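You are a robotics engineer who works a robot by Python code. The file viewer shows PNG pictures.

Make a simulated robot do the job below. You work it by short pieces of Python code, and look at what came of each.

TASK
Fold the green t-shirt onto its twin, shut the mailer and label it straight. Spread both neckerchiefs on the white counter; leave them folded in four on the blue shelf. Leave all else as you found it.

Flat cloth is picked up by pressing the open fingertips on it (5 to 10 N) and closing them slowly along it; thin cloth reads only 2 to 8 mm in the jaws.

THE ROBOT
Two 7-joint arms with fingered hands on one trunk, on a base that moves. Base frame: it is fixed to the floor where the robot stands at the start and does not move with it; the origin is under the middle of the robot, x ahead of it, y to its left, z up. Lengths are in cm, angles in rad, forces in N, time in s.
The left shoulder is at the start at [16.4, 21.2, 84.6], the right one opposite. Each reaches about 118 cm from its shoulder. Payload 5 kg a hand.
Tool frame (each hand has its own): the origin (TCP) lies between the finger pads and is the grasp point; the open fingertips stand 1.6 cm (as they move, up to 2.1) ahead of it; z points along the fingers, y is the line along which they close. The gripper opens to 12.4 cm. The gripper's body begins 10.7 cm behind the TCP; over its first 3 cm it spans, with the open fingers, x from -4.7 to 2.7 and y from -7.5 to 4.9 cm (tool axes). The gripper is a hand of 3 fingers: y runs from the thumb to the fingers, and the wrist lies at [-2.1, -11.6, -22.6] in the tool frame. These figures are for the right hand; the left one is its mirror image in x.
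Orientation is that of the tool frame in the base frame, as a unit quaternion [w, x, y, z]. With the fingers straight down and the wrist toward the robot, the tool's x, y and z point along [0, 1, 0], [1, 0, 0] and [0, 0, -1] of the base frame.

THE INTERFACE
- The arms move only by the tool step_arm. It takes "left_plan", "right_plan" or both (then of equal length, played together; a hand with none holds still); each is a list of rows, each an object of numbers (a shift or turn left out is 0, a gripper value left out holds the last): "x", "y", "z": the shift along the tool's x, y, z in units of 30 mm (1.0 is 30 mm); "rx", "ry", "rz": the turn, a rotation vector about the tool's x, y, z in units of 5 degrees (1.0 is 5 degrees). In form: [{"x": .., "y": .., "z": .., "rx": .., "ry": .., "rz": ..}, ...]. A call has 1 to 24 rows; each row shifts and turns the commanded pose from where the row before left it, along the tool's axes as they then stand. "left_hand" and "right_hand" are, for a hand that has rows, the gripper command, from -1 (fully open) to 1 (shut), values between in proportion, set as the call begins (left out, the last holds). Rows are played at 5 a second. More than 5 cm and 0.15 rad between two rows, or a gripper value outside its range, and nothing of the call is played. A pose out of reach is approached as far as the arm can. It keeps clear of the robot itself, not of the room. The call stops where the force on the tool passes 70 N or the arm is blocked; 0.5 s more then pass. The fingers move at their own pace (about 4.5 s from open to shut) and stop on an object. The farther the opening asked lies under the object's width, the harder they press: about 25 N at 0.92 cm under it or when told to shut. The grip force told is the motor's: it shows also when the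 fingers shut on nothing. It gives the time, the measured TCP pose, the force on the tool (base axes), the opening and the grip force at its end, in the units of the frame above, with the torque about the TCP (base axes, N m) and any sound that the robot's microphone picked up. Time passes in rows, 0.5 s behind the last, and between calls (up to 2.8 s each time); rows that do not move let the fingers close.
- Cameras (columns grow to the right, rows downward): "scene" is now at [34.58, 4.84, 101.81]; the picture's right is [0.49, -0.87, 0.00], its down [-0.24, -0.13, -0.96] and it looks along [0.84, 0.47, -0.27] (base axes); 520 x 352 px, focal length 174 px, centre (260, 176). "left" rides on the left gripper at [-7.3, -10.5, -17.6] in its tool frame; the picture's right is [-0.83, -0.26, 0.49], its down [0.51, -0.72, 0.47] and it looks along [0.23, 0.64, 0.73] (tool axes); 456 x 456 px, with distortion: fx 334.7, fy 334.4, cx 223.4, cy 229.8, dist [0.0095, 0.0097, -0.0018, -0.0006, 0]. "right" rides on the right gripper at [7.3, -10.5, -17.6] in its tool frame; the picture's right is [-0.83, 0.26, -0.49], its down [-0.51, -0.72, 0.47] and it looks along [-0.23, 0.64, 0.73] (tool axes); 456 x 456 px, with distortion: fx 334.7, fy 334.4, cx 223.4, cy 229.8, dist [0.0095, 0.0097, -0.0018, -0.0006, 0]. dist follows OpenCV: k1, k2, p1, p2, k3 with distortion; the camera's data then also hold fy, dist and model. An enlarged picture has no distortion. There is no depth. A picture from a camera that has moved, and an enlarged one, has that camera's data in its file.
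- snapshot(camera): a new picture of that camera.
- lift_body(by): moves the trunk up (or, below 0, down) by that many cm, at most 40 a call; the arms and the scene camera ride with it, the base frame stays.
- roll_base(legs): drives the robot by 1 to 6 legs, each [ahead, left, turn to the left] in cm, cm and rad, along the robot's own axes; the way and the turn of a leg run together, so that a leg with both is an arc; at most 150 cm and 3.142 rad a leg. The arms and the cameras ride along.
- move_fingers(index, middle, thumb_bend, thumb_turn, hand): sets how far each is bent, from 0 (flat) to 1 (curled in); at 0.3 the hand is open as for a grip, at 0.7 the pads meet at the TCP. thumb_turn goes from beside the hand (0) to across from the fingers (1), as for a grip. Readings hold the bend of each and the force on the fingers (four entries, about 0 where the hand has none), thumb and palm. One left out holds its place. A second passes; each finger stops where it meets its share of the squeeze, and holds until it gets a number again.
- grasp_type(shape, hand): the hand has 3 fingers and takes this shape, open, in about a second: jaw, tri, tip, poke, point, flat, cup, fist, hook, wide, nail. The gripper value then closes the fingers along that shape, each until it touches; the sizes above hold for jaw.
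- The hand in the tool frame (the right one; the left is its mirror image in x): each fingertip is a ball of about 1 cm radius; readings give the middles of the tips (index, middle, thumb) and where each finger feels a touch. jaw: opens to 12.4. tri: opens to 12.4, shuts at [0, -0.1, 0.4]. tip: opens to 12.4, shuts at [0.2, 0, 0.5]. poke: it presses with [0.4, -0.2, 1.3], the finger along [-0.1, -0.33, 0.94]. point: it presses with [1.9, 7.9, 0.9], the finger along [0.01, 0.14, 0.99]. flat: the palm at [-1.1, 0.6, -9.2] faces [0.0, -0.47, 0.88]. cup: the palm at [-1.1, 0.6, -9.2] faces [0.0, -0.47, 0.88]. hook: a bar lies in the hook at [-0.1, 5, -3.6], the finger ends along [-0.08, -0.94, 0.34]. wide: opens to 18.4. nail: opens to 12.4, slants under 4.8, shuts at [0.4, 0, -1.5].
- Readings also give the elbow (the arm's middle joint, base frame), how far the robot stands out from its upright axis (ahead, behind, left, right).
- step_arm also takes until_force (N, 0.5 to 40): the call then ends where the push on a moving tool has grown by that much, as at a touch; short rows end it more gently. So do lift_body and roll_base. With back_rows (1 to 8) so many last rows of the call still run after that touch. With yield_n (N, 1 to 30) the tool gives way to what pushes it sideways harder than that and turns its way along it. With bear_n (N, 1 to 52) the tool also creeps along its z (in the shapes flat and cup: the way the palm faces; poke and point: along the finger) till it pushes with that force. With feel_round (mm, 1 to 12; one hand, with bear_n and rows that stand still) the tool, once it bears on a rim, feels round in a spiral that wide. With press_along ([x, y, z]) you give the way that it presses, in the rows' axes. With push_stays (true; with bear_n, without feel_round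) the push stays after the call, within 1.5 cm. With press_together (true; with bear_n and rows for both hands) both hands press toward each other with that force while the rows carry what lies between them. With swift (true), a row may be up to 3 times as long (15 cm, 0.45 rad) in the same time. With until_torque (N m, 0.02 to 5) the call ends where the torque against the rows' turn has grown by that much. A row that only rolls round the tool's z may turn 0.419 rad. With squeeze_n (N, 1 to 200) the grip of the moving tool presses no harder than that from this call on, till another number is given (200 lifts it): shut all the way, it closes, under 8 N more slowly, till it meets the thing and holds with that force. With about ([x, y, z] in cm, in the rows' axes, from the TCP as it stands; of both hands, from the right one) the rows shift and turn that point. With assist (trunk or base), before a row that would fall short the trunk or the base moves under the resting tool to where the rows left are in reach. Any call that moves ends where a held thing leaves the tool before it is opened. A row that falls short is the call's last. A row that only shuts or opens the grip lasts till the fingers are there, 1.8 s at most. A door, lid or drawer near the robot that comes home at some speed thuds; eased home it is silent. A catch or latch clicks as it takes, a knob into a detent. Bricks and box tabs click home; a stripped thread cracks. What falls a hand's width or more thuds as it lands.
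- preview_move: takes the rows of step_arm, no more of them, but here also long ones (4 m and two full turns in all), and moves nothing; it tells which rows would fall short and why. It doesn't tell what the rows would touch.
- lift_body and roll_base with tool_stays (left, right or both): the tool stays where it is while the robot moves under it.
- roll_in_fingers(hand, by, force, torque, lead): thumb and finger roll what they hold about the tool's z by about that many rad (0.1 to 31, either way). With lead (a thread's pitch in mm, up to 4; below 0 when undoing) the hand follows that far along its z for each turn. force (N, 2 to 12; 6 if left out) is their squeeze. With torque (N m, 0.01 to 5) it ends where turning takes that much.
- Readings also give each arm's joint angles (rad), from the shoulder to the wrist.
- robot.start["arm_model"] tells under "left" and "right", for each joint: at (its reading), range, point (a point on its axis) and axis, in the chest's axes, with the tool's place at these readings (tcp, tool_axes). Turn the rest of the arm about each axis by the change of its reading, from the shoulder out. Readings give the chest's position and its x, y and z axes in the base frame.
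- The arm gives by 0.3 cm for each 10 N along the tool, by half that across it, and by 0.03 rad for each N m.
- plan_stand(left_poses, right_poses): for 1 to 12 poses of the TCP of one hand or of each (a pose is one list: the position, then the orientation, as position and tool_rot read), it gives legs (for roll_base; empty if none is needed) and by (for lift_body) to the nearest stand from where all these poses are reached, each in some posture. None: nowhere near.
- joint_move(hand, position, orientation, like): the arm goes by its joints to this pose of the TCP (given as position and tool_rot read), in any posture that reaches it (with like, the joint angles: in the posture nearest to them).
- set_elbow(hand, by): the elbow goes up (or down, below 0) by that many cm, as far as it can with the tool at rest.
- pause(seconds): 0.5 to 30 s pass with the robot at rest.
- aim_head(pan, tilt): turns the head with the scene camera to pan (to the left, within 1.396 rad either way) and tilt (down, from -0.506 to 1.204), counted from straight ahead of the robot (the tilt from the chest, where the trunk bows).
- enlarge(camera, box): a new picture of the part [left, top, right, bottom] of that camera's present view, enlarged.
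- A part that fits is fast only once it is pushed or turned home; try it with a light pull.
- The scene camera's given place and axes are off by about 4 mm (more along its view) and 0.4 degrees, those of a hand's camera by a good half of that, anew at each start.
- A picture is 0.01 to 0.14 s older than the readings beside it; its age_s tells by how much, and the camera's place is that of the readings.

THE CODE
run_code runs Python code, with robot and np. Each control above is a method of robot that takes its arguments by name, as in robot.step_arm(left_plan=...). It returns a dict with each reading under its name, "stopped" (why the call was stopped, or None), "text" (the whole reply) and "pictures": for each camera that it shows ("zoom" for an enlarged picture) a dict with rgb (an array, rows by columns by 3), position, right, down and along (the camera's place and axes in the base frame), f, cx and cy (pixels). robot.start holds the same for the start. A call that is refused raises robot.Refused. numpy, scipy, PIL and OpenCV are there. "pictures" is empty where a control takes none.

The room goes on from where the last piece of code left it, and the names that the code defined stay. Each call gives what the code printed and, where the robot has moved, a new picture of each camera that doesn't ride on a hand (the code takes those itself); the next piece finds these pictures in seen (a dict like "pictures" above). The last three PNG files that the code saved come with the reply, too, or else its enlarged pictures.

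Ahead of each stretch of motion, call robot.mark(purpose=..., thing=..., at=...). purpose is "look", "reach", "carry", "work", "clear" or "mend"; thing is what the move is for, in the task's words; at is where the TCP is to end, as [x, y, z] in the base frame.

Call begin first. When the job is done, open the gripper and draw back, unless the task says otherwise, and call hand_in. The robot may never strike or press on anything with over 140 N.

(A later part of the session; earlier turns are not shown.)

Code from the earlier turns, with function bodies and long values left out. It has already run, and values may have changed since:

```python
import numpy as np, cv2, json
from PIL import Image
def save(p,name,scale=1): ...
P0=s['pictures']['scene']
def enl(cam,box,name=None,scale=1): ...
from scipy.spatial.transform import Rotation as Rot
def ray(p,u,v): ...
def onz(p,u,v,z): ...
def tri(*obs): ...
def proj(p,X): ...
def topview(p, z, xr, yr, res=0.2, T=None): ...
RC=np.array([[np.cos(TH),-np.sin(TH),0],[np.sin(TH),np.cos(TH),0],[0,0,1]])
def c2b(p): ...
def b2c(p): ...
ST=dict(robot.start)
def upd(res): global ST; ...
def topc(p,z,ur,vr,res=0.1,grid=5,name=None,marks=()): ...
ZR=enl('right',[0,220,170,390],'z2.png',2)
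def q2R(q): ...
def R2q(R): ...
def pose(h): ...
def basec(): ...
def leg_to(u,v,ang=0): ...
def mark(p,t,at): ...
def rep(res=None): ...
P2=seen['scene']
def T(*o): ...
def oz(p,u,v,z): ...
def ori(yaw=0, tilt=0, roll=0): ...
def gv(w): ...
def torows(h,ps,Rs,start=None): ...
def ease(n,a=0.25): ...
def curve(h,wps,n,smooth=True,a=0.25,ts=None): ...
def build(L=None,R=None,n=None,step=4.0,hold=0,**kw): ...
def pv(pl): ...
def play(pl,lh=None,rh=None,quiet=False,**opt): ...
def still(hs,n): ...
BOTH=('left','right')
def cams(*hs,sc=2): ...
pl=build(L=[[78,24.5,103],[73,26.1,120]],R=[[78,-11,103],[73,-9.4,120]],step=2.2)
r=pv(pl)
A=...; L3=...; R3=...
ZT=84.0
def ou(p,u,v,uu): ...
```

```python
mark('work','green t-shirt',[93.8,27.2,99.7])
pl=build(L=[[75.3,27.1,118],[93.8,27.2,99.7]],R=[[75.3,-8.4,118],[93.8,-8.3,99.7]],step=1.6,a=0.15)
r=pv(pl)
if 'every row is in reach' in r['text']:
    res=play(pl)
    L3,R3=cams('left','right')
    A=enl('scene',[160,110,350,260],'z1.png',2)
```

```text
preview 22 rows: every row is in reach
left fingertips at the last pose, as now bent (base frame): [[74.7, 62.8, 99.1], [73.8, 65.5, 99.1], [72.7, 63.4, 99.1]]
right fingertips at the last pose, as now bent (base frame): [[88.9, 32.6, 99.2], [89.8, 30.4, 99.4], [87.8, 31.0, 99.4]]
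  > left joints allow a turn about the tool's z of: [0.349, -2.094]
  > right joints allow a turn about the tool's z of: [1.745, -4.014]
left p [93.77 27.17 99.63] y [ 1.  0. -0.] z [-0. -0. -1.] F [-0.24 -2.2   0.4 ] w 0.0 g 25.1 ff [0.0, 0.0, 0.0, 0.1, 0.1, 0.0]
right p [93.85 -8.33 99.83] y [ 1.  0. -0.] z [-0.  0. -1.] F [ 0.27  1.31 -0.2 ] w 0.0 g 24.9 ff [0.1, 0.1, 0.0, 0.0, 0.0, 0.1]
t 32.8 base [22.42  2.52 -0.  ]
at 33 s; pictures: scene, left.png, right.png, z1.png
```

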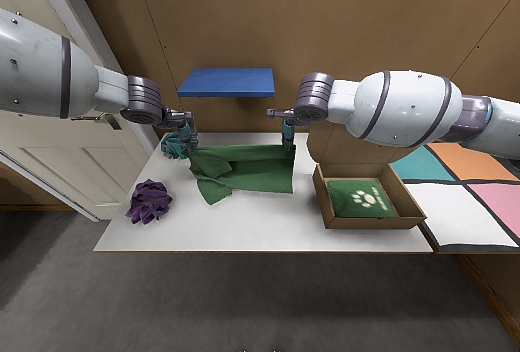

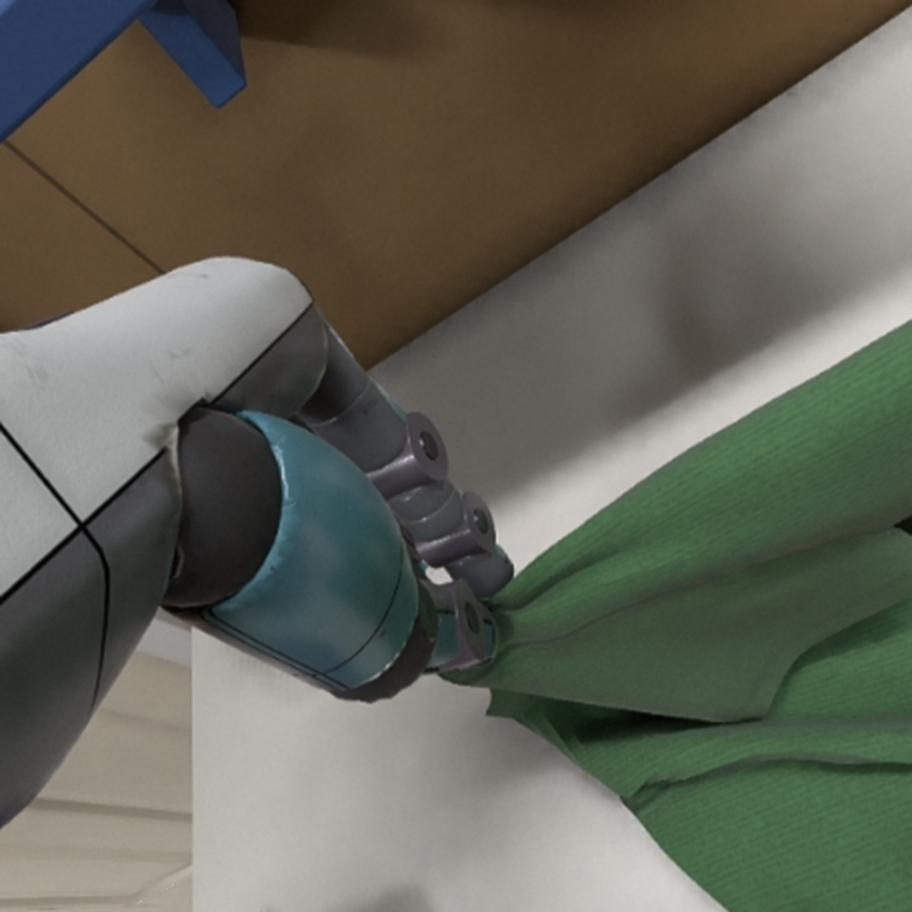

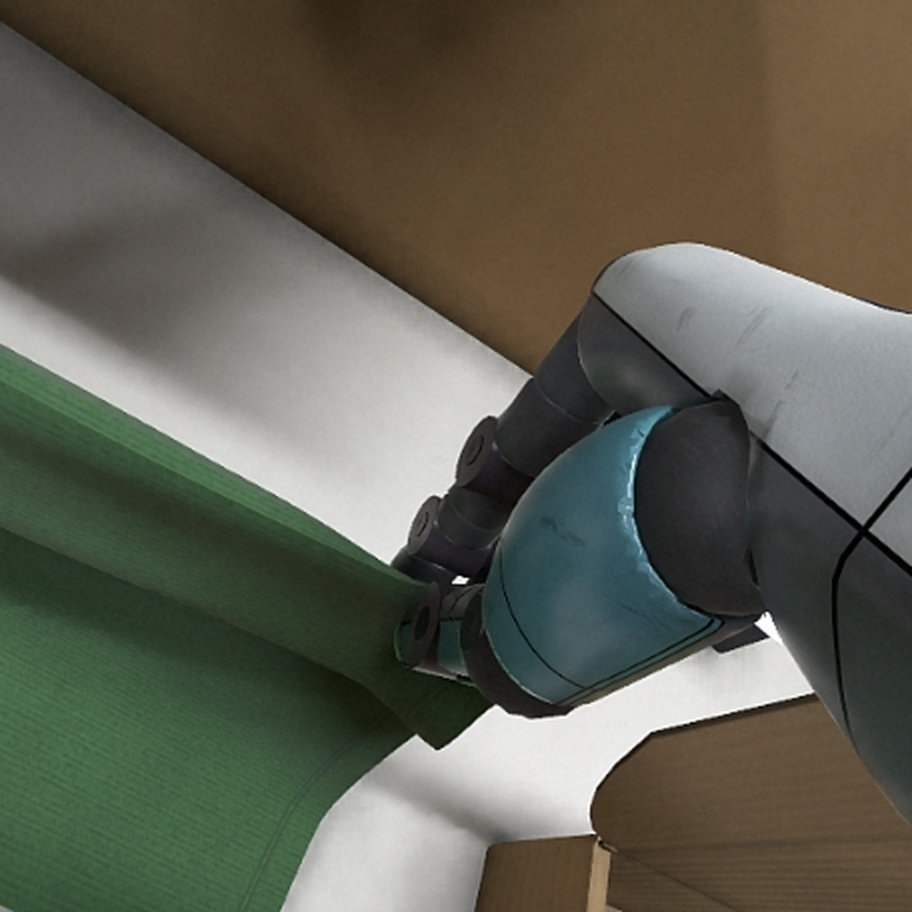

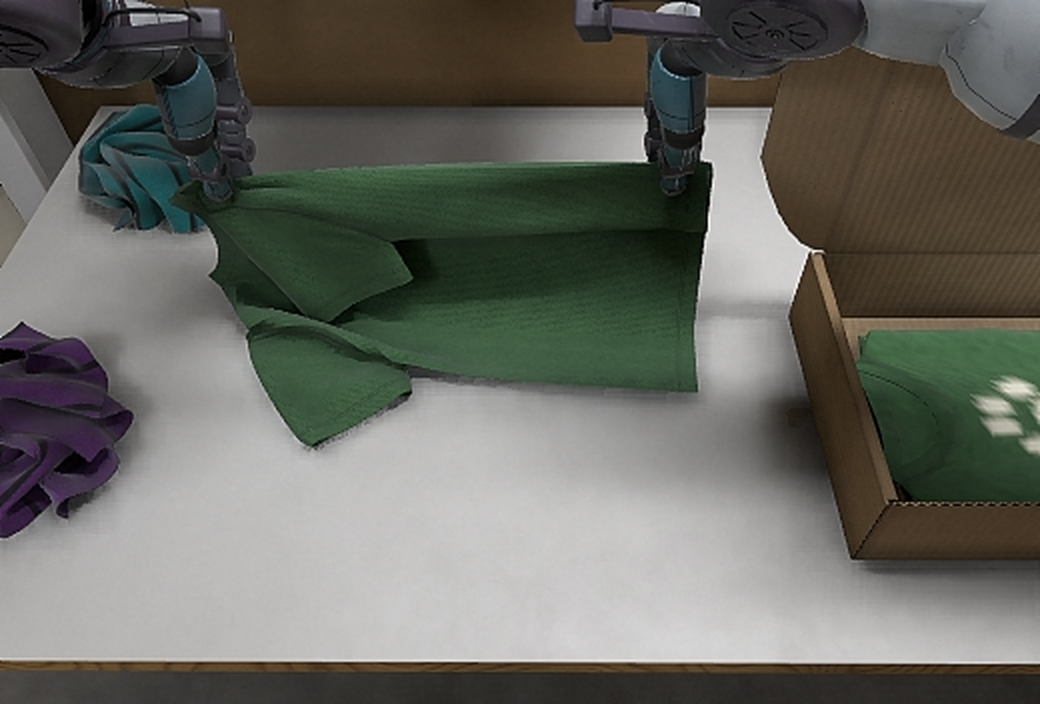

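```python
for n,(u,v) in dict(hem=(697,392),pit=(411,376),slv2=(412,395),tip=(312,446),pleatL=(247,333)).items():
    print(n,oz(A,u/2,v/2,84.3))
print('pleatL',T((A,247/2,333/2),(L3,624/2,798/2)))
print('near slv tip',T((A,334/2,322/2),(L3,755/2,721/2)))
print('far collar',T((A,209/2,277/2),(L3,486/2,714/2)))
z=enl('scene',[185,145,255,210],'z2.png',2)
```

```text
hem [ 83.32 -10.68  84.3 ]
pit [85.04 13.33 84.3 ]
slv2 [83.08 13.04 84.3 ]
tip [78.18 20.45 84.3 ]
pleatL [89.8  28.33 84.3 ]
pleatL (array([89.4 , 27.95, 84.81]), [0.14, 0.14])
near slv tip (array([90.25, 20.91, 85.06]), [0.36, 0.36])
far collar (array([95.01, 32.49, 86.02]), [0.06, 0.06])
at 33 s; pictures: z2.png
```

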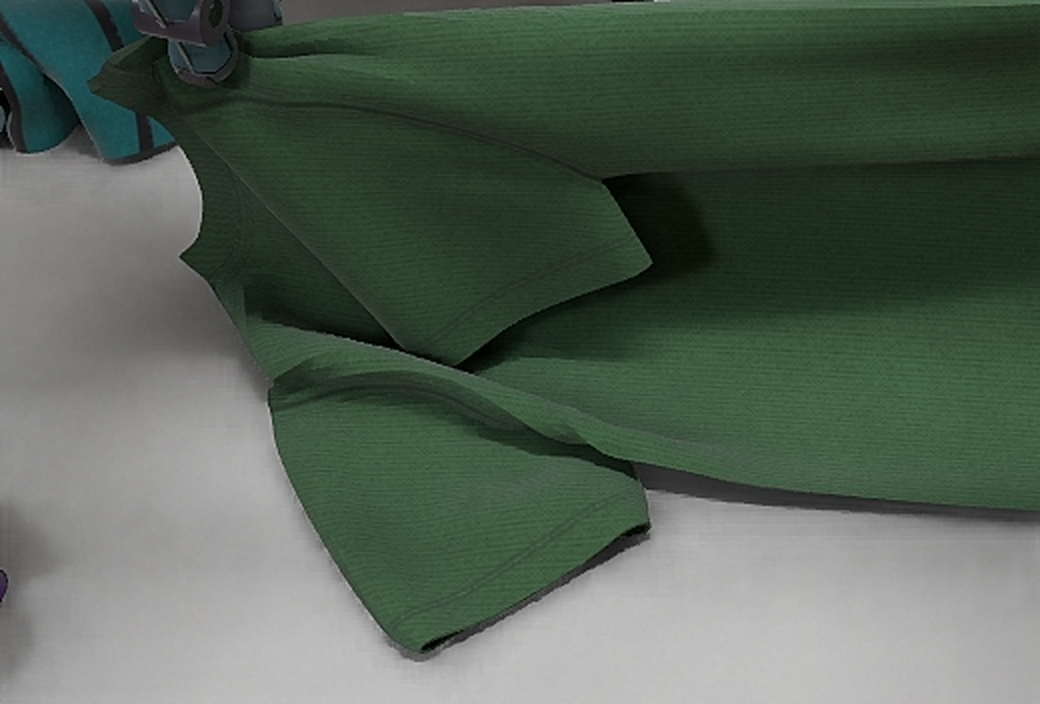

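```python
mark('work','green t-shirt',[76.2,26.8,86.8])
pl=build(L=[([91.3,27.1,100.0],ori(0,10)),([83.6,27.0,91.6],ori(0,38)),([77.4,26.9,87.6],ori(0,40))],
         R=[([89.8,-8.4,100.3],ori(0,10)),([81.2,-8.5,91.6],ori(0,38)),([74.6,-8.5,87.4],ori(0,40))],n=22,a=0.15,ts=[0.2,0.7,1])
r=pv(pl)
if 'every row is in reach' in r['text']:
    res=play(pl)
    L3,R3=cams('left','right')
    A=enl('scene',[170,140,340,260],'z1.png',2)
```

```text
preview 22 rows: every row is in reach
left fingertips at the last pose, as now bent (base frame): [[60.1, 55.8, 87.4], [59.2, 58.5, 87.6], [58.5, 56.6, 86.4]]
right fingertips at the last pose, as now bent (base frame): [[71.7, 24.6, 87.2], [72.5, 22.4, 87.3], [70.8, 23.1, 86.2]]
  > left joints allow a turn about the tool's z of: [5.236, -0.873]
  > right joints allow a turn about the tool's z of: [2.269, -5.236]
left p [77.4  26.8  87.57] y [0.77 0.   0.64] z [ 0.64 -0.   -0.77] F [-1.09 -0.71  1.5 ] w 0.0 g 25.5 ff [0.0, 0.0, 0.1, 0.1, 0.0, 0.1]
right p [74.69 -8.47 87.31] y [ 0.77 -0.    0.64] z [ 0.64 -0.   -0.77] F [0.37 1.04 0.2 ] w 0.0 g 24.6 ff [0.1, 0.0, 0.1, 0.1, 0.0, 0.0]
t 38.1 base [22.42  2.52 -0.  ]
at 38 s; pictures: scene, left.png, right.png, z1.png
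```

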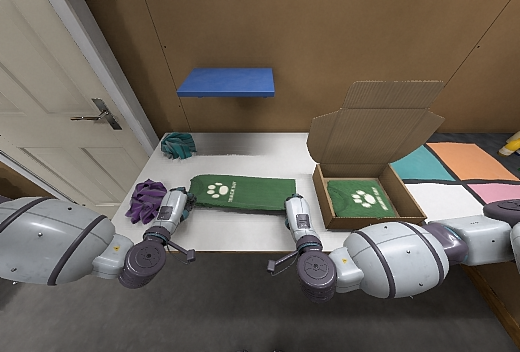

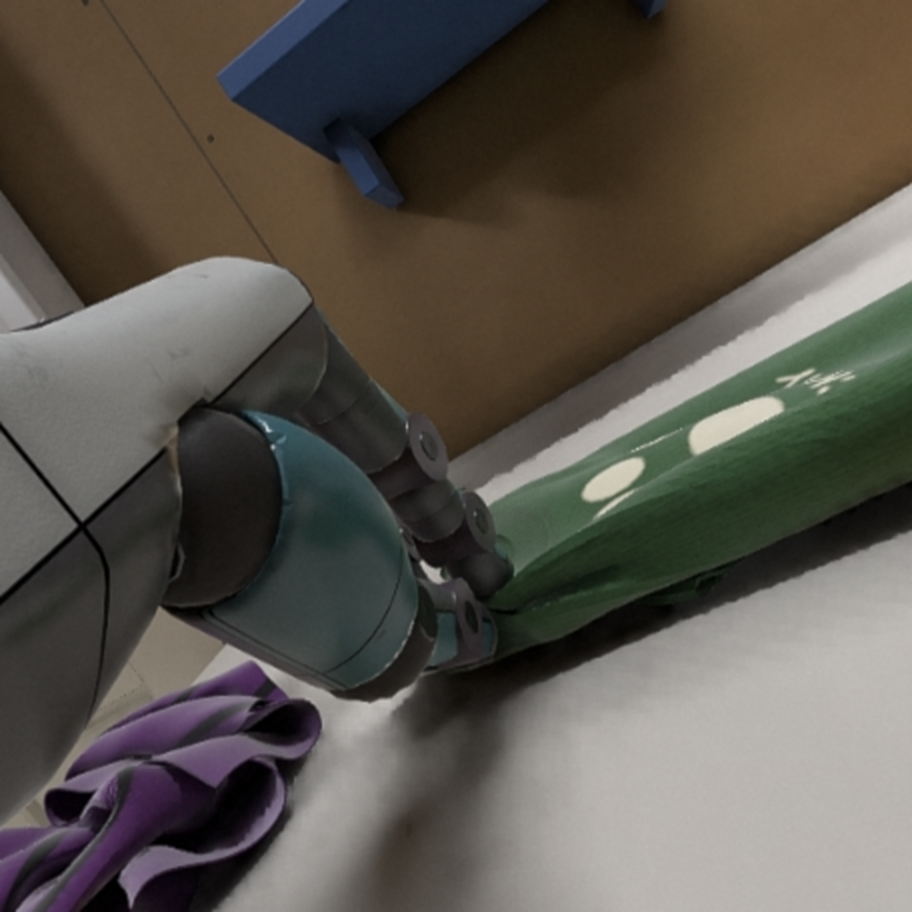

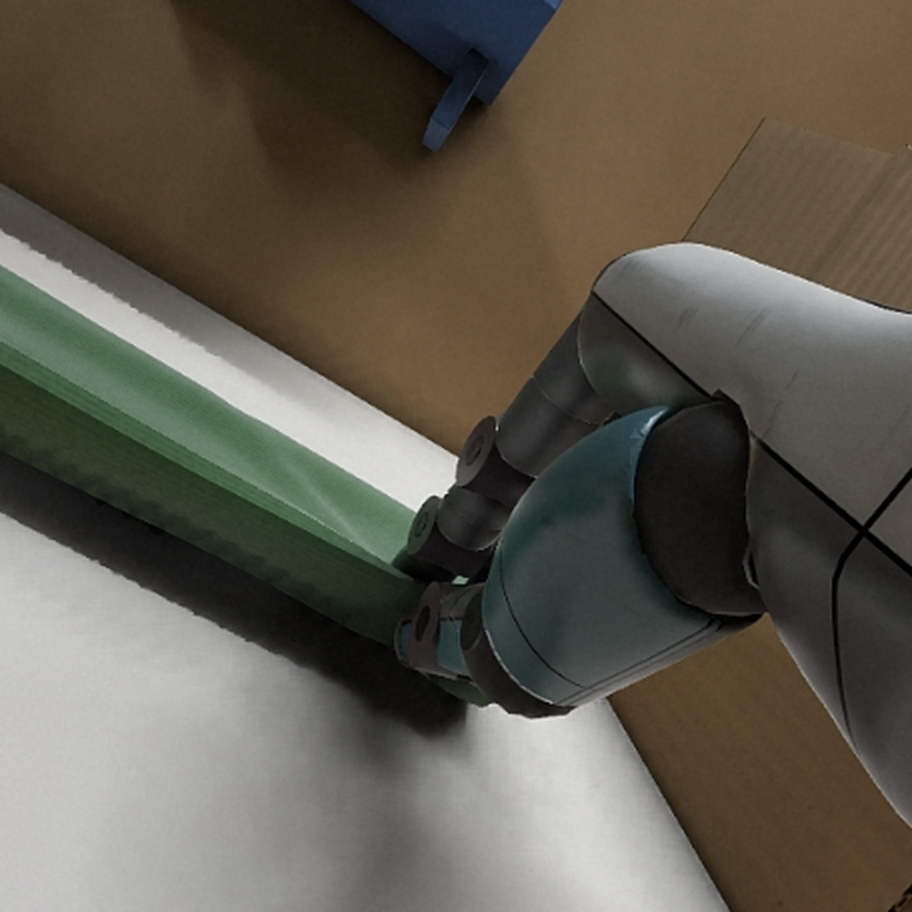

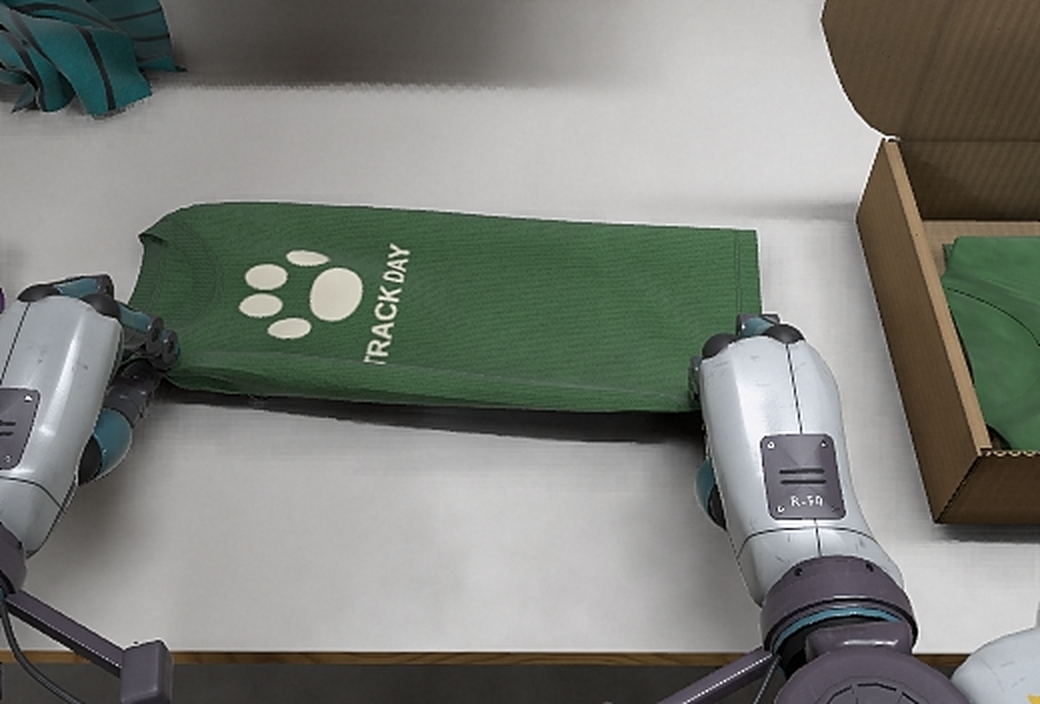

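```python
for n,(u,v) in dict(farL=(200,203),farM=(450,212),farR=(756,231),textF=(401,245),colF=(139,236)).items():
    print(n,oz(A,u/2,v/2,85.3))
for n,(u,v) in dict(nearL=(200,392),nearM=(450,405),nearR=(690,412)).items():
    print(n,oz(A,u/2,v/2,87))
topc(A,85.3,(66,100),(-18,38),0.06,name='t.png',grid=2)
```

```text
farL [92.41 27.14 85.3 ]
farM [91.51  9.17 85.3 ]
farR [ 89.68 -12.36  85.3 ]
textF [88.48 12.37 85.3 ]
colF [89.34 30.7  85.3 ]
nearL [75.78 23.   87.  ]
nearM [74.86  8.02 87.  ]
nearR [74.35 -6.13 87.  ]
at 38 s; pictures: t.png
```

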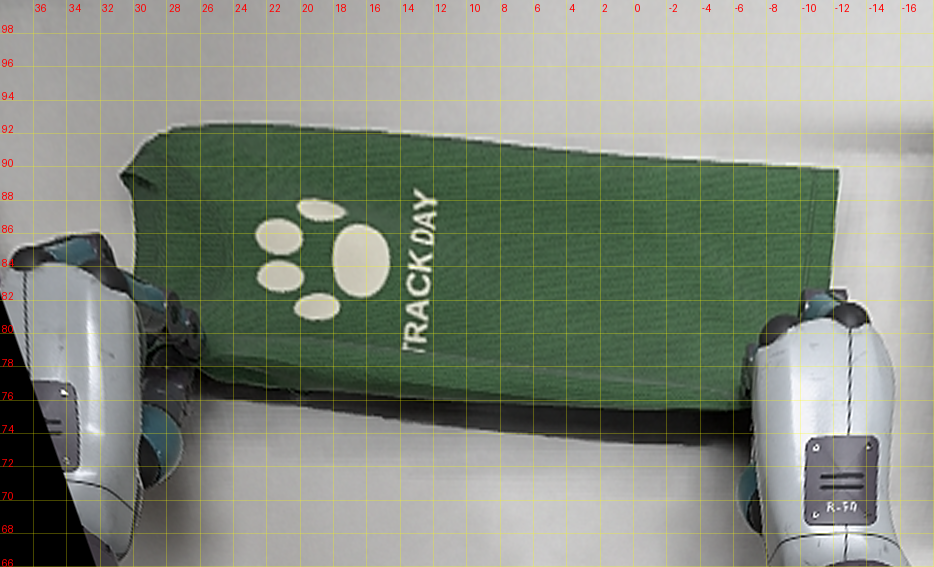

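```python
pl=build(L=[([76.1,26.9,86.8],ori(0,34))],R=[([73.4,-8.5,86.7],ori(0,34))],n=3,a=0)
res=play(pl,quiet=True)
mark('clear','green t-shirt',[76,24,98])
pl=still(BOTH,1); res=play(pl,lh=gv(2.4),rh=gv(2.4))
pl=build(L=[([73.8,27,89.5],ori(0,32)),([76,26,99],ori(-25,12))],R=[([71.1,-8.5,89.4],ori(0,32)),([72,-7,99],ori(25,12))],step=2.5)
res=play(pl,lh=gv(3.5),rh=gv(3.5))
L3,R3=cams('left','right')
A=enl('scene',[170,140,340,260],'z1.png',2)
```

```text
> left joints allow a turn about the tool's z of: [2.094, -0.873]
  > right joints allow a turn about the tool's z of: [2.094, 0.0]
left p [76.02 26.93 86.84] y [ 0.83 -0.    0.56] z [ 0.56  0.   -0.83] F [-1.06  1.04  1.2 ] w 2.3 g 0.0 ff [0.0, 0.0, 0.0, 0.1, 0.0, 0.1]
right p [73.4  -8.5  86.69] y [ 0.83 -0.    0.56] z [ 0.56 -0.   -0.83] F [-0.39 -0.37  1.4 ] w 2.43 g 0.1 ff [0.0, 0.0, 0.0, 0.0, 1.4, 0.1]
t 40.7 base [22.42  2.52 -0.  ]
  > left hand out of reach, approached as far as the arm can: row 1 (row 1: joint 4 at its end (1 is at the shoulder); short by 0.9 cm and 0.0 rad)
  > right hand out of reach, approached as far as the arm can: row 1 (row 1: joint 4 at its end (1 is at the shoulder); short by 1.9 cm and 0.017 rad)
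  > left joints allow a turn about the tool's z of: [2.094, 0.0]
  > right joints allow a turn about the tool's z of: [2.094, 0.0]
left p [75.37 27.03 87.45] y [ 0.83 -0.    0.56] z [ 0.56  0.   -0.83] F [-1.06  1.04  1.  ] w 3.21 g 0.1 ff [0.0, 0.1, 0.1, 0.0, 0.0, 0.1]
right p [73.45 -8.47 86.79] y [ 0.83 -0.    0.56] z [ 0.56 -0.   -0.83] F [ 1.59 -0.62  4.5 ] w 3.59 g 0.1 ff [0.0, 0.0, 0.0, 0.1, 4.6, 0.0]
t 41.4 base [22.42  2.52 -0.  ]
at 41 s; pictures: scene, left.png, right.png, z1.png
```

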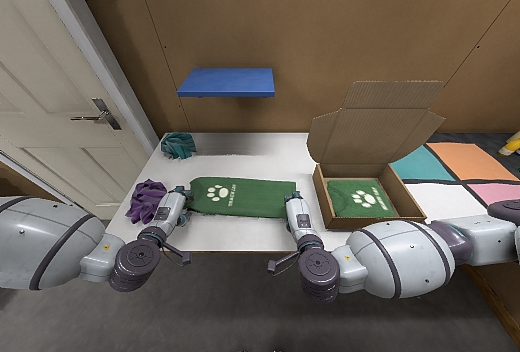

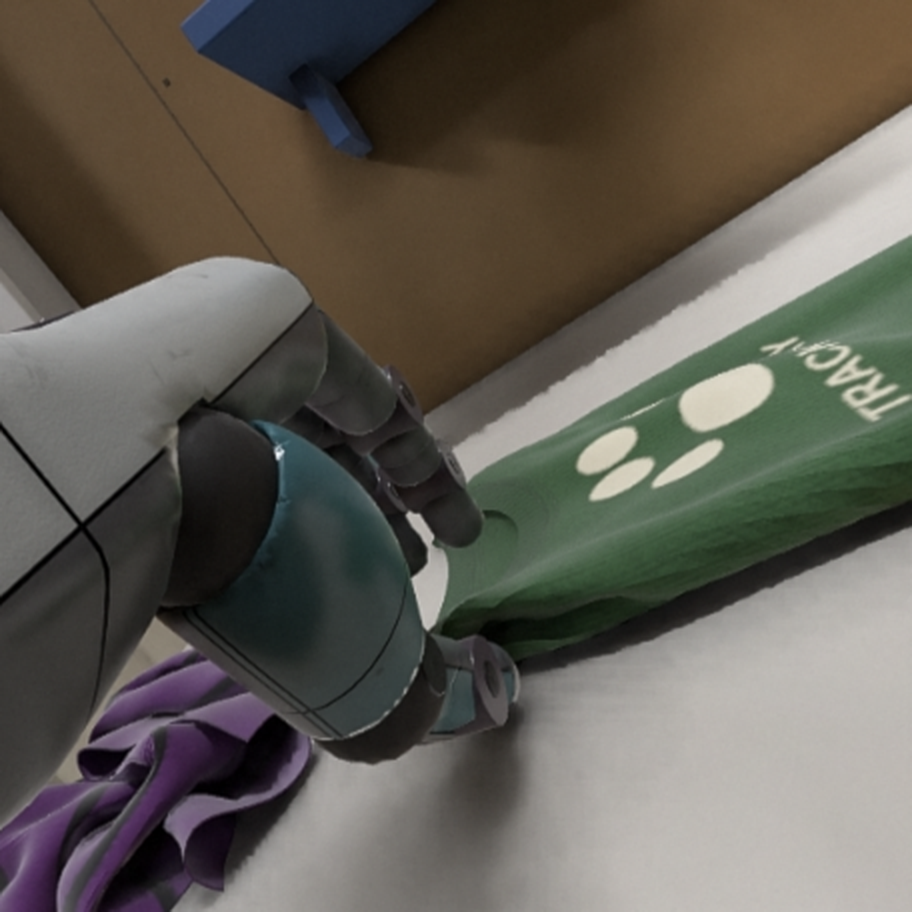

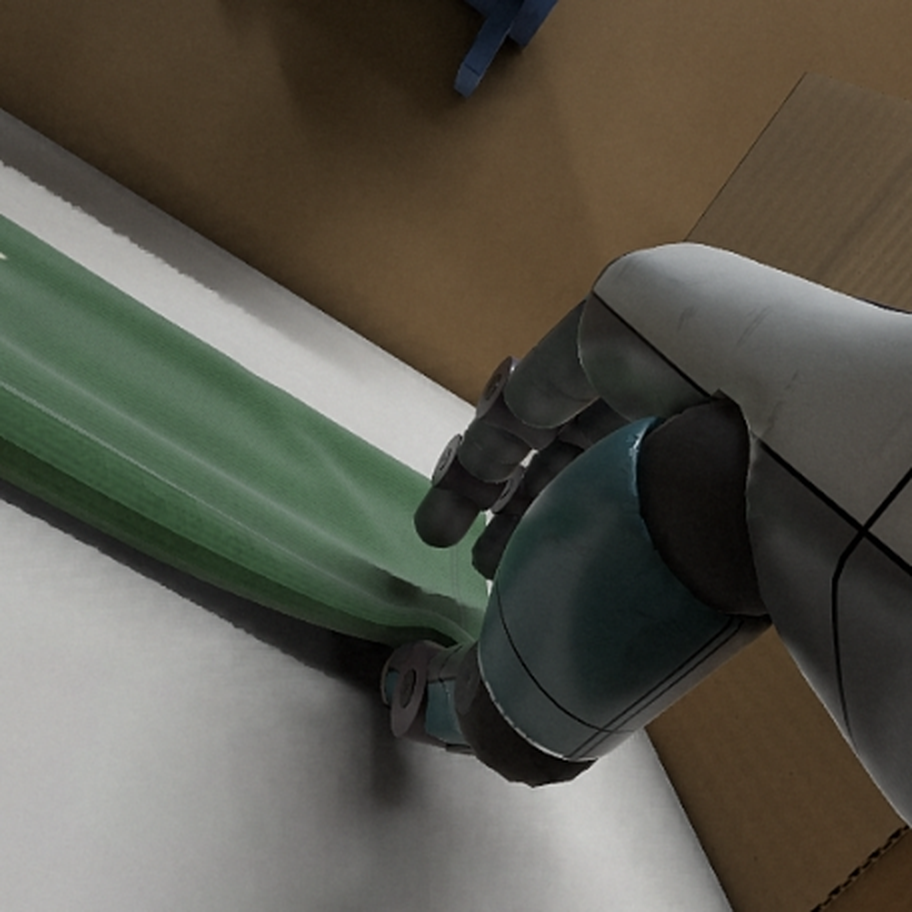

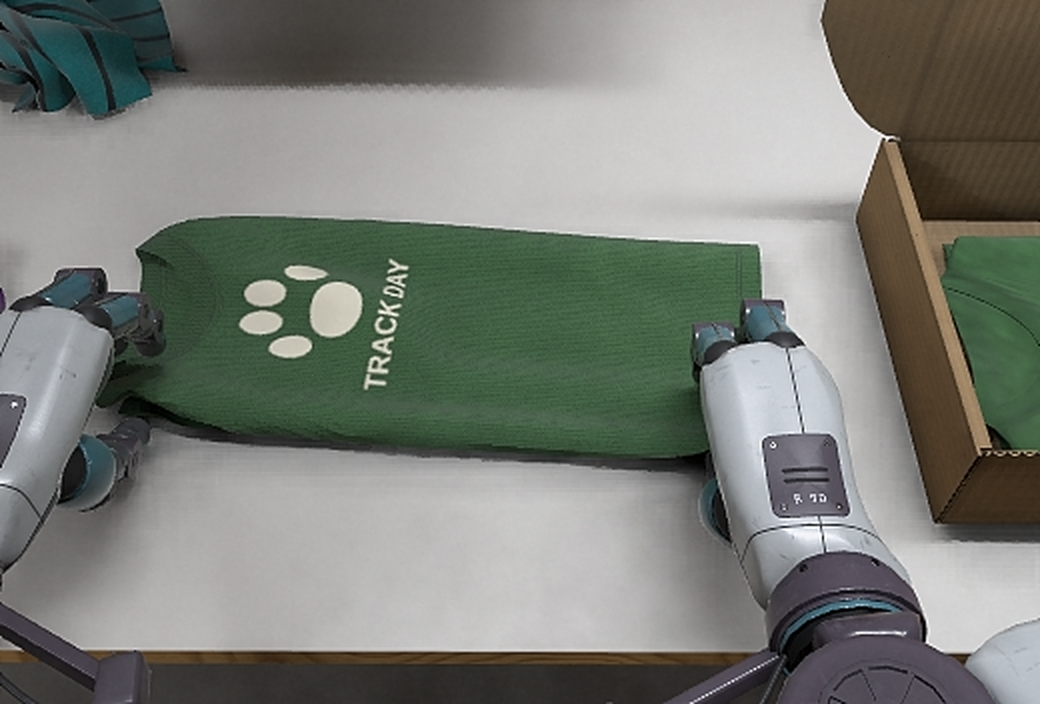

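```python
res=upd(robot.roll_base(legs=[leg_to(12,-12)],tool_stays='both')); rep(res)
pL,_=pose('left');pR,_=pose('right')
pl=build(L=[(pL+[-2.2,0,1.6],ori(0,32)),([77,25,100],ori(-35,8))],R=[(pR+[-2.6,0,2.0],ori(0,32)),([72,-6,100],ori(35,8))],step=2.8)
r=pv(pl)
if 'every row is in reach' in r['text']:
    res=play(pl,lh=gv(4),rh=gv(4))
    L3,R3=cams('left','right')
    A=enl('scene',[150,120,310,230],'z1.png',2)
```

```text
left p [75.34 27.04 87.44] y [0.83 0.   0.55] z [ 0.55 -0.   -0.83] F [-1.28  0.81  1.3 ] w 3.23 g 0.1 ff [0.0, 0.0, 0.0, 0.0, 0.1, 0.1]
right p [73.43 -8.33 86.99] y [0.82 0.   0.57] z [ 0.57  0.   -0.82] F [ 1.12 -0.19  6.7 ] w 3.69 g 0.1 ff [0.0, 0.0, 0.0, 0.1, 6.9, 0.0]
t 45.8 base [ 12.   -12.21   0.  ]
preview 8 rows: every row is in reach
left fingertips at the last pose, as now bent (base frame): [[62.2, 53.5, 99.9], [62.6, 55.9, 99.9], [56.9, 55.3, 99.2]]
right fingertips at the last pose, as now bent (base frame): [[68.6, 27.4, 99.8], [70.8, 26.1, 99.8], [66.6, 22.1, 99.2]]
  > left joints allow a turn about the tool's z of: [6.283, -2.967]
  > right joints allow a turn about the tool's z of: [1.92, -4.014]
left p [ 77.01  24.89 100.05] y [ 0.81 -0.57  0.13] z [ 0.11 -0.08 -0.99] F [-0.51 -0.87  0.1 ] w 3.78 g 0.0 ff [0.0, 0.1, 0.0, 0.0, 0.0, 0.0]
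right p [72.03 -6.04 99.97] y [0.81 0.57 0.14] z [ 0.11  0.08 -0.99] F [ 0.5  -0.12 -0.2 ] w 4.19 g 0.2 ff [0.1, 0.0, 0.1, 0.0, 0.0, 0.1]
t 48.1 base [ 12.   -12.21   0.  ]
at 48 s; pictures: scene, left.png, right.png, z1.png
```

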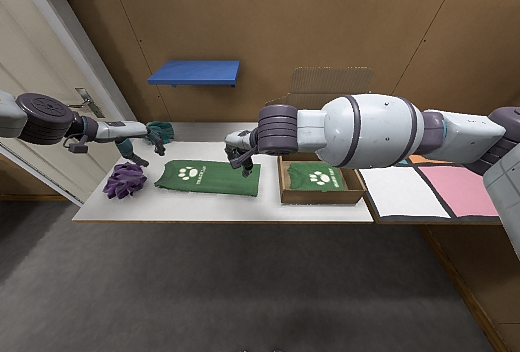

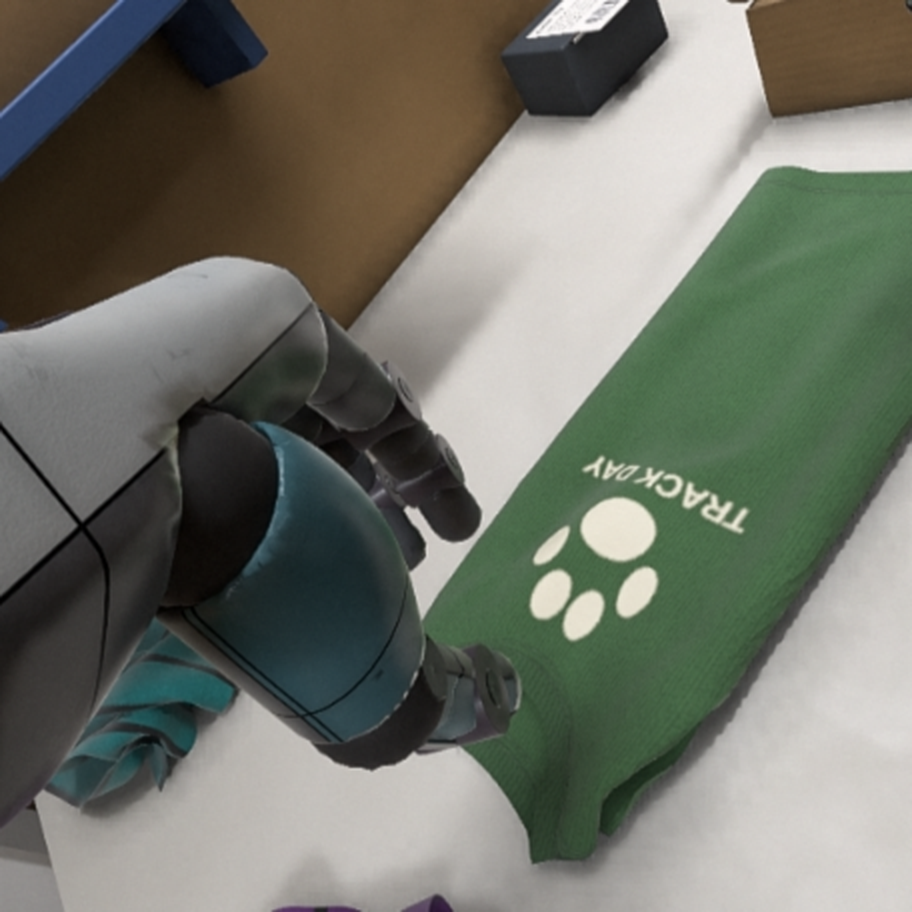

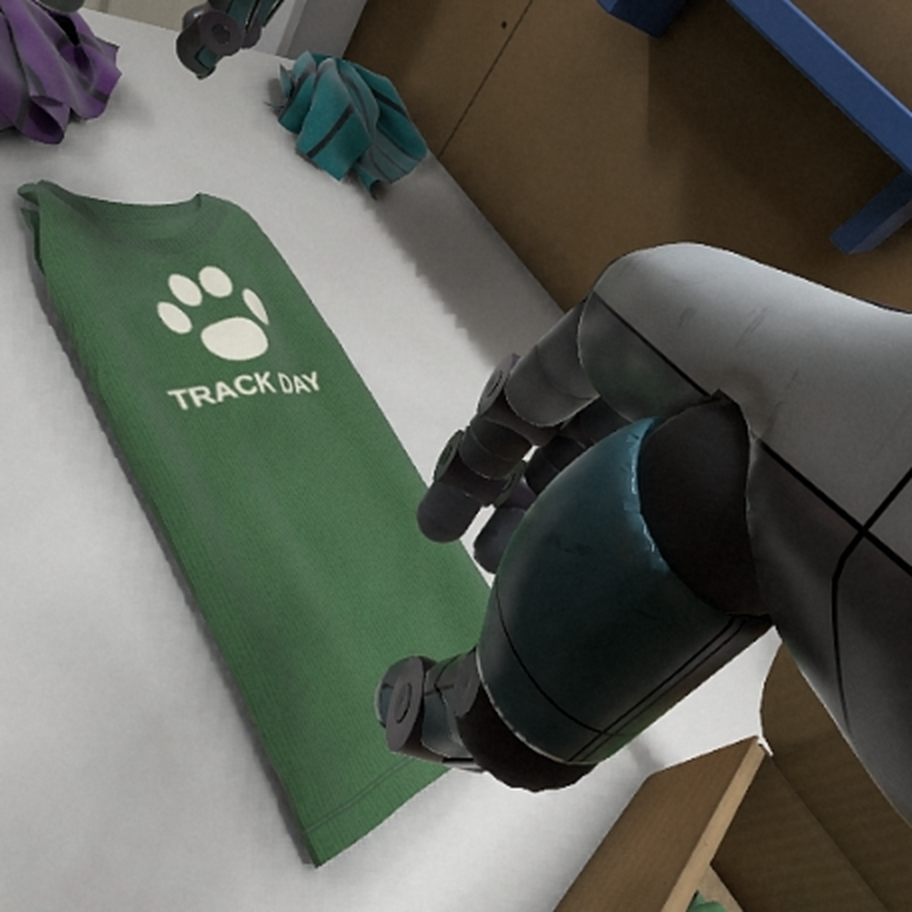

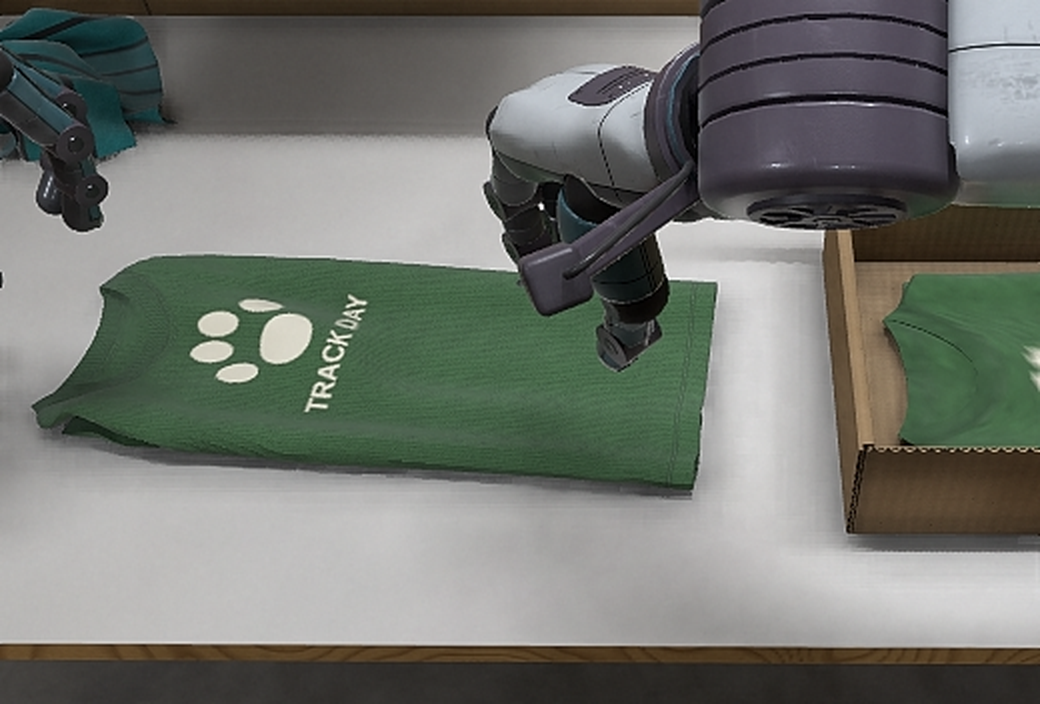

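```python
print('colN',T((A,32/2,406/2),(L3,533/2,863/2),(R3,18/2,190/2)))
print('colF',T((A,101/2,288/2),(R3,201/2,194/2)))
print('hemN',T((A,693/2,490/2),(R3,316/2,866/2)))
print('hemF',T((A,717/2,283/2),(L3,772/2,168/2)))
print('textN',T((A,306/2,411/2),(L3,744/2,531/2),(R3,168/2,392/2)))
print('textF',T((A,368/2,299/2),(L3,590/2,459/2),(R3,318/2,391/2)))
print('paw',T((A,286/2,338/2),(L3,618/2,528/2),(R3,235/2,338/2)))
for n,(u,v) in dict(far1=(200,255),far2=(380,261),far3=(500,270)).items(): print(n,oz(A,u/2,v/2,85.2),oz(R3,360/2,392/2,85.2))
for n,(u,v) in dict(n1=(200,451),n2=(350,463),n3=(500,474)).items(): print(n,oz(A,u/2,v/2,84.6))
print('twin col',T((A,883/2,322/2),(ZR,231/2,327/2)))
print('box in',oz(A,852/2,262/2,84.3),oz(A,845/2,533/2,84),oz(A,861/2,446/2,92.3),oz(A,872/2,447/2,92.3))
I1=topc(A,85.3,(66,100),(-18,38),0.06,grid=2);I2=topc(R3,85.3,(66,100),(-18,38),0.06,grid=2)
Image.fromarray(np.vstack([np.array(I1),np.array(I2)])).save('t.png')
```

```text
colN (array([76.79, 31.14, 84.82]), [0.74, 0.78, 1.38])
colF (array([85.96, 28.68, 86.94]), [0.02, 0.02])
hemN (array([ 70.24, -11.13,  86.02]), [0.04, 0.04])
hemF (array([ 87.06, -12.63,  86.35]), [0.03, 0.03])
textN (array([76.29, 13.21, 85.77]), [0.26, 0.14, 0.3])
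textF (array([86.86, 11.73, 84.99]), [0.31, 0.41, 0.51])
paw (array([81.8 , 15.71, 86.55]), [0.34, 0.18, 0.35])
far1 [91.02 24.17 85.2 ] [89.39 10.97 85.2 ]
far2 [90.4  11.23 85.2 ] [89.39 10.97 85.2 ]
far3 [89.48  2.61 85.2 ] [89.39 10.97 85.2 ]
n1 [74.17 19.29 84.6 ]
n2 [73.25  9.85 84.6 ]
n3 [72.42  0.58 84.6 ]
twin col (array([ 85.11, -24.07,  84.45]), [0.11, 0.11])
box in [ 91.2  -22.37  84.3 ] [ 68.6 -20.1  84. ] [ 68.77 -20.22  92.3 ] [ 68.71 -20.8   92.3 ]
at 48 s; pictures: t.png
```

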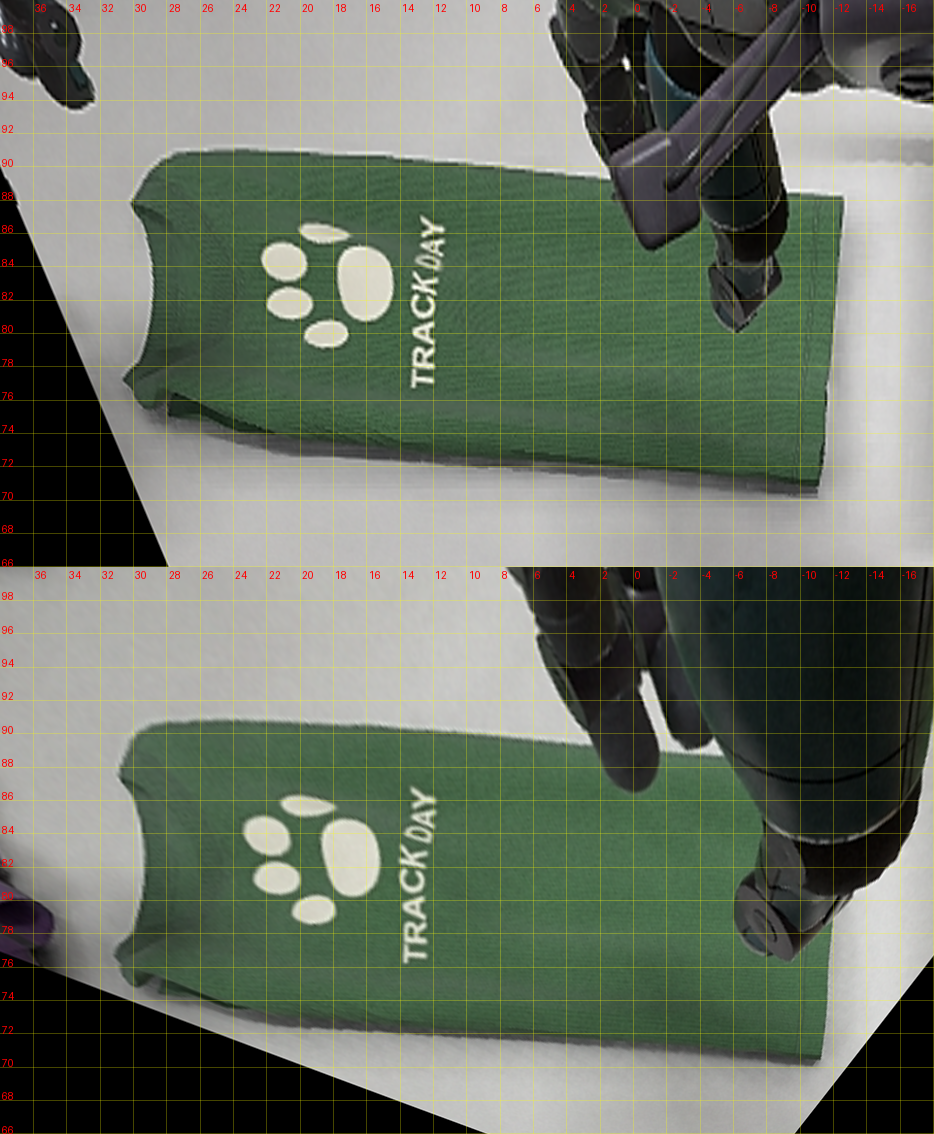

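```python
OL=ori(-94.7);OR=ori(85.3)
def chain(L=None,R=None):
    pl={}
    for h,w in(('left',L),('right',R)):
        if w is not None: pl[h]=torows(h,[x[0] for x in w],[x[1] for x in w])
    r=robot.preview_move(**{h+'_plan':v for h,v in pl.items()}); print(r['text']); return r
def lean(R,a): return Rot.from_euler('y',-a,degrees=True).as_matrix()@R  # fingers swing toward +u
print(lean(ori(90),10)[:,2])
r=chain(L=[([86.4,16,95],ori(-75)),([86.4,9.2,88.3],OL),([86.4,9.2,86],OL),([85.5,9.2,105],ori(-90)),([85,-5,117],lean(ori(-90),8)),([85,-25,117],lean(ori(-90),8)),([85,-25,109],lean(ori(-90),8)),([85,-35,100],lean(ori(-90),8)),([85,-44,90],lean(ori(-90),8))],
        R=[([74,4,95],ori(70)),([75,10.2,88.3],OR),([75,10.2,86],OR),([74,9.2,105],ori(90)),([73.5,-5,117],lean(ori(90),8)),([73.5,-25,117],lean(ori(90),8)),([73.5,-25,109],lean(ori(90),8)),([73.5,-35,100],lean(ori(90),8)),([73.5,-44,90],lean(ori(90),8))])
```

```text
[ 0.17  0.   -0.98]
left hand would fall short: row 6, 7, 8, 9 (row 6: joint 2 at its end (1 is at the shoulder); short by 8.7 cm and 0.0 rad; another posture of the arm reaches the last pose; with assist the robot looks for a place from which the rows are in reach)
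left fingertips at the last pose, as now bent (base frame): [[96.0, -7.7, 89.6], [98.2, -6.7, 90.0], [94.2, -1.9, 89.8]]
right fingertips at the last pose, as now bent (base frame): [[83.1, -7.1, 89.4], [85.3, -6.0, 89.7], [86.4, -12.2, 89.7]]
at 48 s; pictures: scene
```

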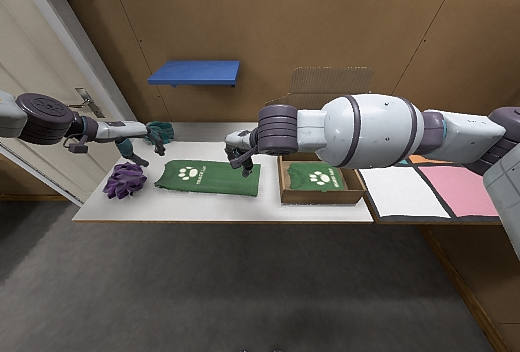

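```python
AM=robot.start['arm_model']
def chest(base=None):
    c=b2c(ST['chest position']); Ax=RC.T@np.array(ST['chest axes']).T
    if base is not None:
        b=basec(); c=c+[base[0]-b[0],base[1]-b[1],0]
    return c,Ax
def fk(h,q,base=None):
    m=AM[h]; R=np.eye(3); t=np.zeros(3); pts=[];axs=[]
    for i in range(7):
        a=np.array(m['axis'][i]);a=a/np.linalg.norm(a);p=np.array(m['point'][i])
        pts.append(R@p+t);axs.append(R@a)
        Ri=Rot.from_rotvec(a*(q[i]-m['at'][i])).as_matrix()
        t=R@(p-Ri@p)+t; R=R@Ri
    c,Ax=chest(base)
    return Ax@(R@np.array(m['tcp'])+t)+c, Ax@R@np.array(m['tool_axes']).T, np.array(pts)@Ax.T+c
for h in BOTH:
    p,R,pts=fk(h,ST[h+'_joint angles']); print(h,ST[h+'_joint angles'],p,pose(h)[0],np.abs(R-pose(h)[1]).max()); print(pts[[1,3,5]],b2c(ST[h+'_elbow']))
P3=seen['scene']
print('floor corner',oz(P0,1512/3,910/3,0), oz(P2,467,283,0),oz(P2,519,345,0),oz(P3,447,240,0),oz(P3,515,345,0))
save(P3,'s0.png',2)
```

```text
left [-0.01, 2.215, -0.04, 2.039, -0.239, 0.115, 2.079] [ 77.    24.87 100.07] [ 77.01  24.89 100.05] 0.001117903787561575
[[ 18.73   8.93 125.36]
 [ 34.72  47.26 149.37]
 [ 66.31  34.88 120.87]] [ 34.69  47.35 149.31]
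right [1.888, 0.67, -1.541, 2.251, 0.775, -1.178, 1.098] [72.03 -6.03 99.95] [72.03 -6.04 99.97] 0.0008894970104537103
[[ 18.74 -33.42 125.35]
 [ 58.12 -60.3  120.04]
 [ 61.36 -16.12 120.72]] [ 58.14 -60.32 120.1 ]
floor corner [ 123.96 -149.2     0.  ] [  67.1 -141.7    0. ] [  36.11 -147.42    0.  ] [  86.92 -163.39    0.  ] [  25.92 -159.52    0.  ]
at 48 s; pictures: s0.png
```

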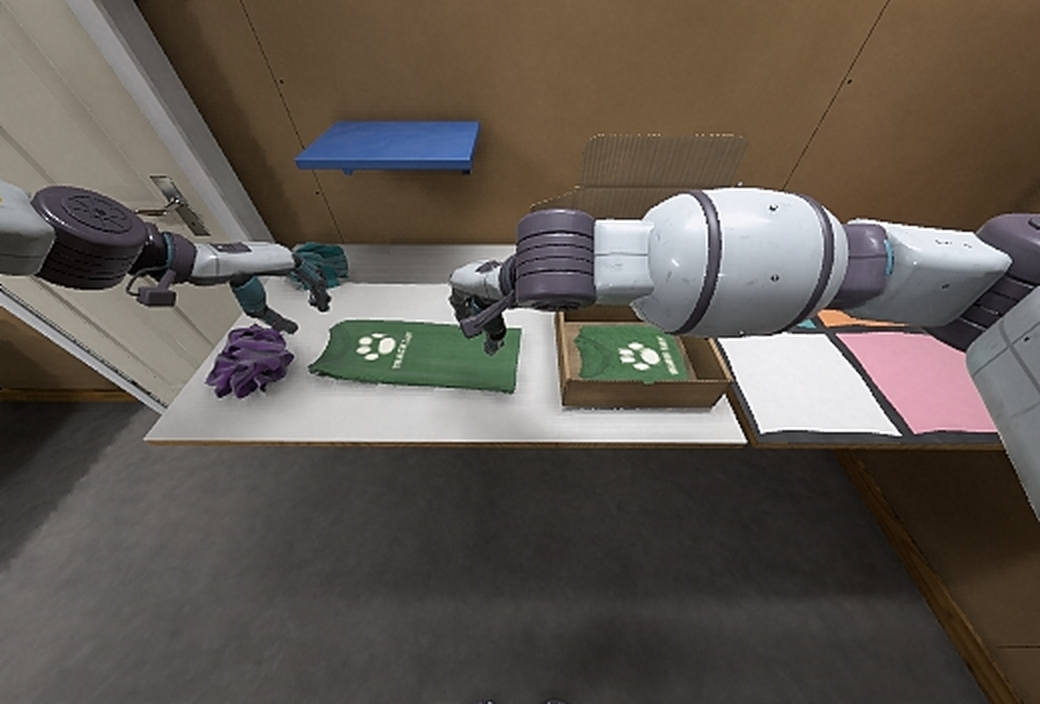

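```python
mark('reach','green t-shirt',[86.4,9.2,86.5])
pl=build(L=[([85,15,96],ori(-82)),([86.4,9.2,89.5],OL)],R=[([73.5,4,96],ori(75)),([75,10.2,89.5],OR)],step=3.5)
r=pv(pl)
if 'every row is in reach' in r['text']:
    res=play(pl,lh=gv(6),rh=gv(6))
    L3,R3=cams('left','right')
    A=enl('scene',[140,110,300,220],'z1.png',2)
    for h,c in(('left',L3),('right',R3)):
        p,R=pose(h); print(h,[ (p+R@np.array(t)).round(1).tolist() for t in ST[h+'_fingertips']])
```

```text
preview 11 rows: every row is in reach
left fingertips at the last pose, as now bent (base frame): [[75.0, 41.3, 89.1], [77.2, 42.1, 89.1], [73.7, 47.2, 89.1]]
right fingertips at the last pose, as now bent (base frame): [[62.1, 43.0, 89.0], [64.4, 43.9, 89.0], [65.0, 37.6, 89.2]]
  > left joints allow a turn about the tool's z of: [1.047, -0.873]
  > right joints allow a turn about the tool's z of: [2.967, -1.571]
left p [86.45  9.22 89.6 ] y [-0.08 -1.    0.  ] z [ 0.01 -0.   -1.  ] F [-1.06 -3.03  0.3 ] w 5.71 g 0.1 ff [0.0, 0.0, 0.1, 0.0, 0.0, 0.0]
right p [75.03 10.2  89.54] y [ 0.09  1.   -0.  ] z [-0. -0. -1.] F [0.3  0.41 0.1 ] w 5.79 g 0.0 ff [0.0, 0.0, 0.1, 0.0, 0.1, 0.0]
t 50.7 base [ 12.   -12.21   0.  ]
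left [[85.3, 5.3, 89.1], [87.7, 5.1, 89.1], [86.8, 13.3, 89.2]]
right [[74.5, 14.2, 89.0], [77.0, 14.0, 89.1], [74.6, 6.2, 89.3]]
at 51 s; pictures: scene, left.png, right.png, z1.png
```

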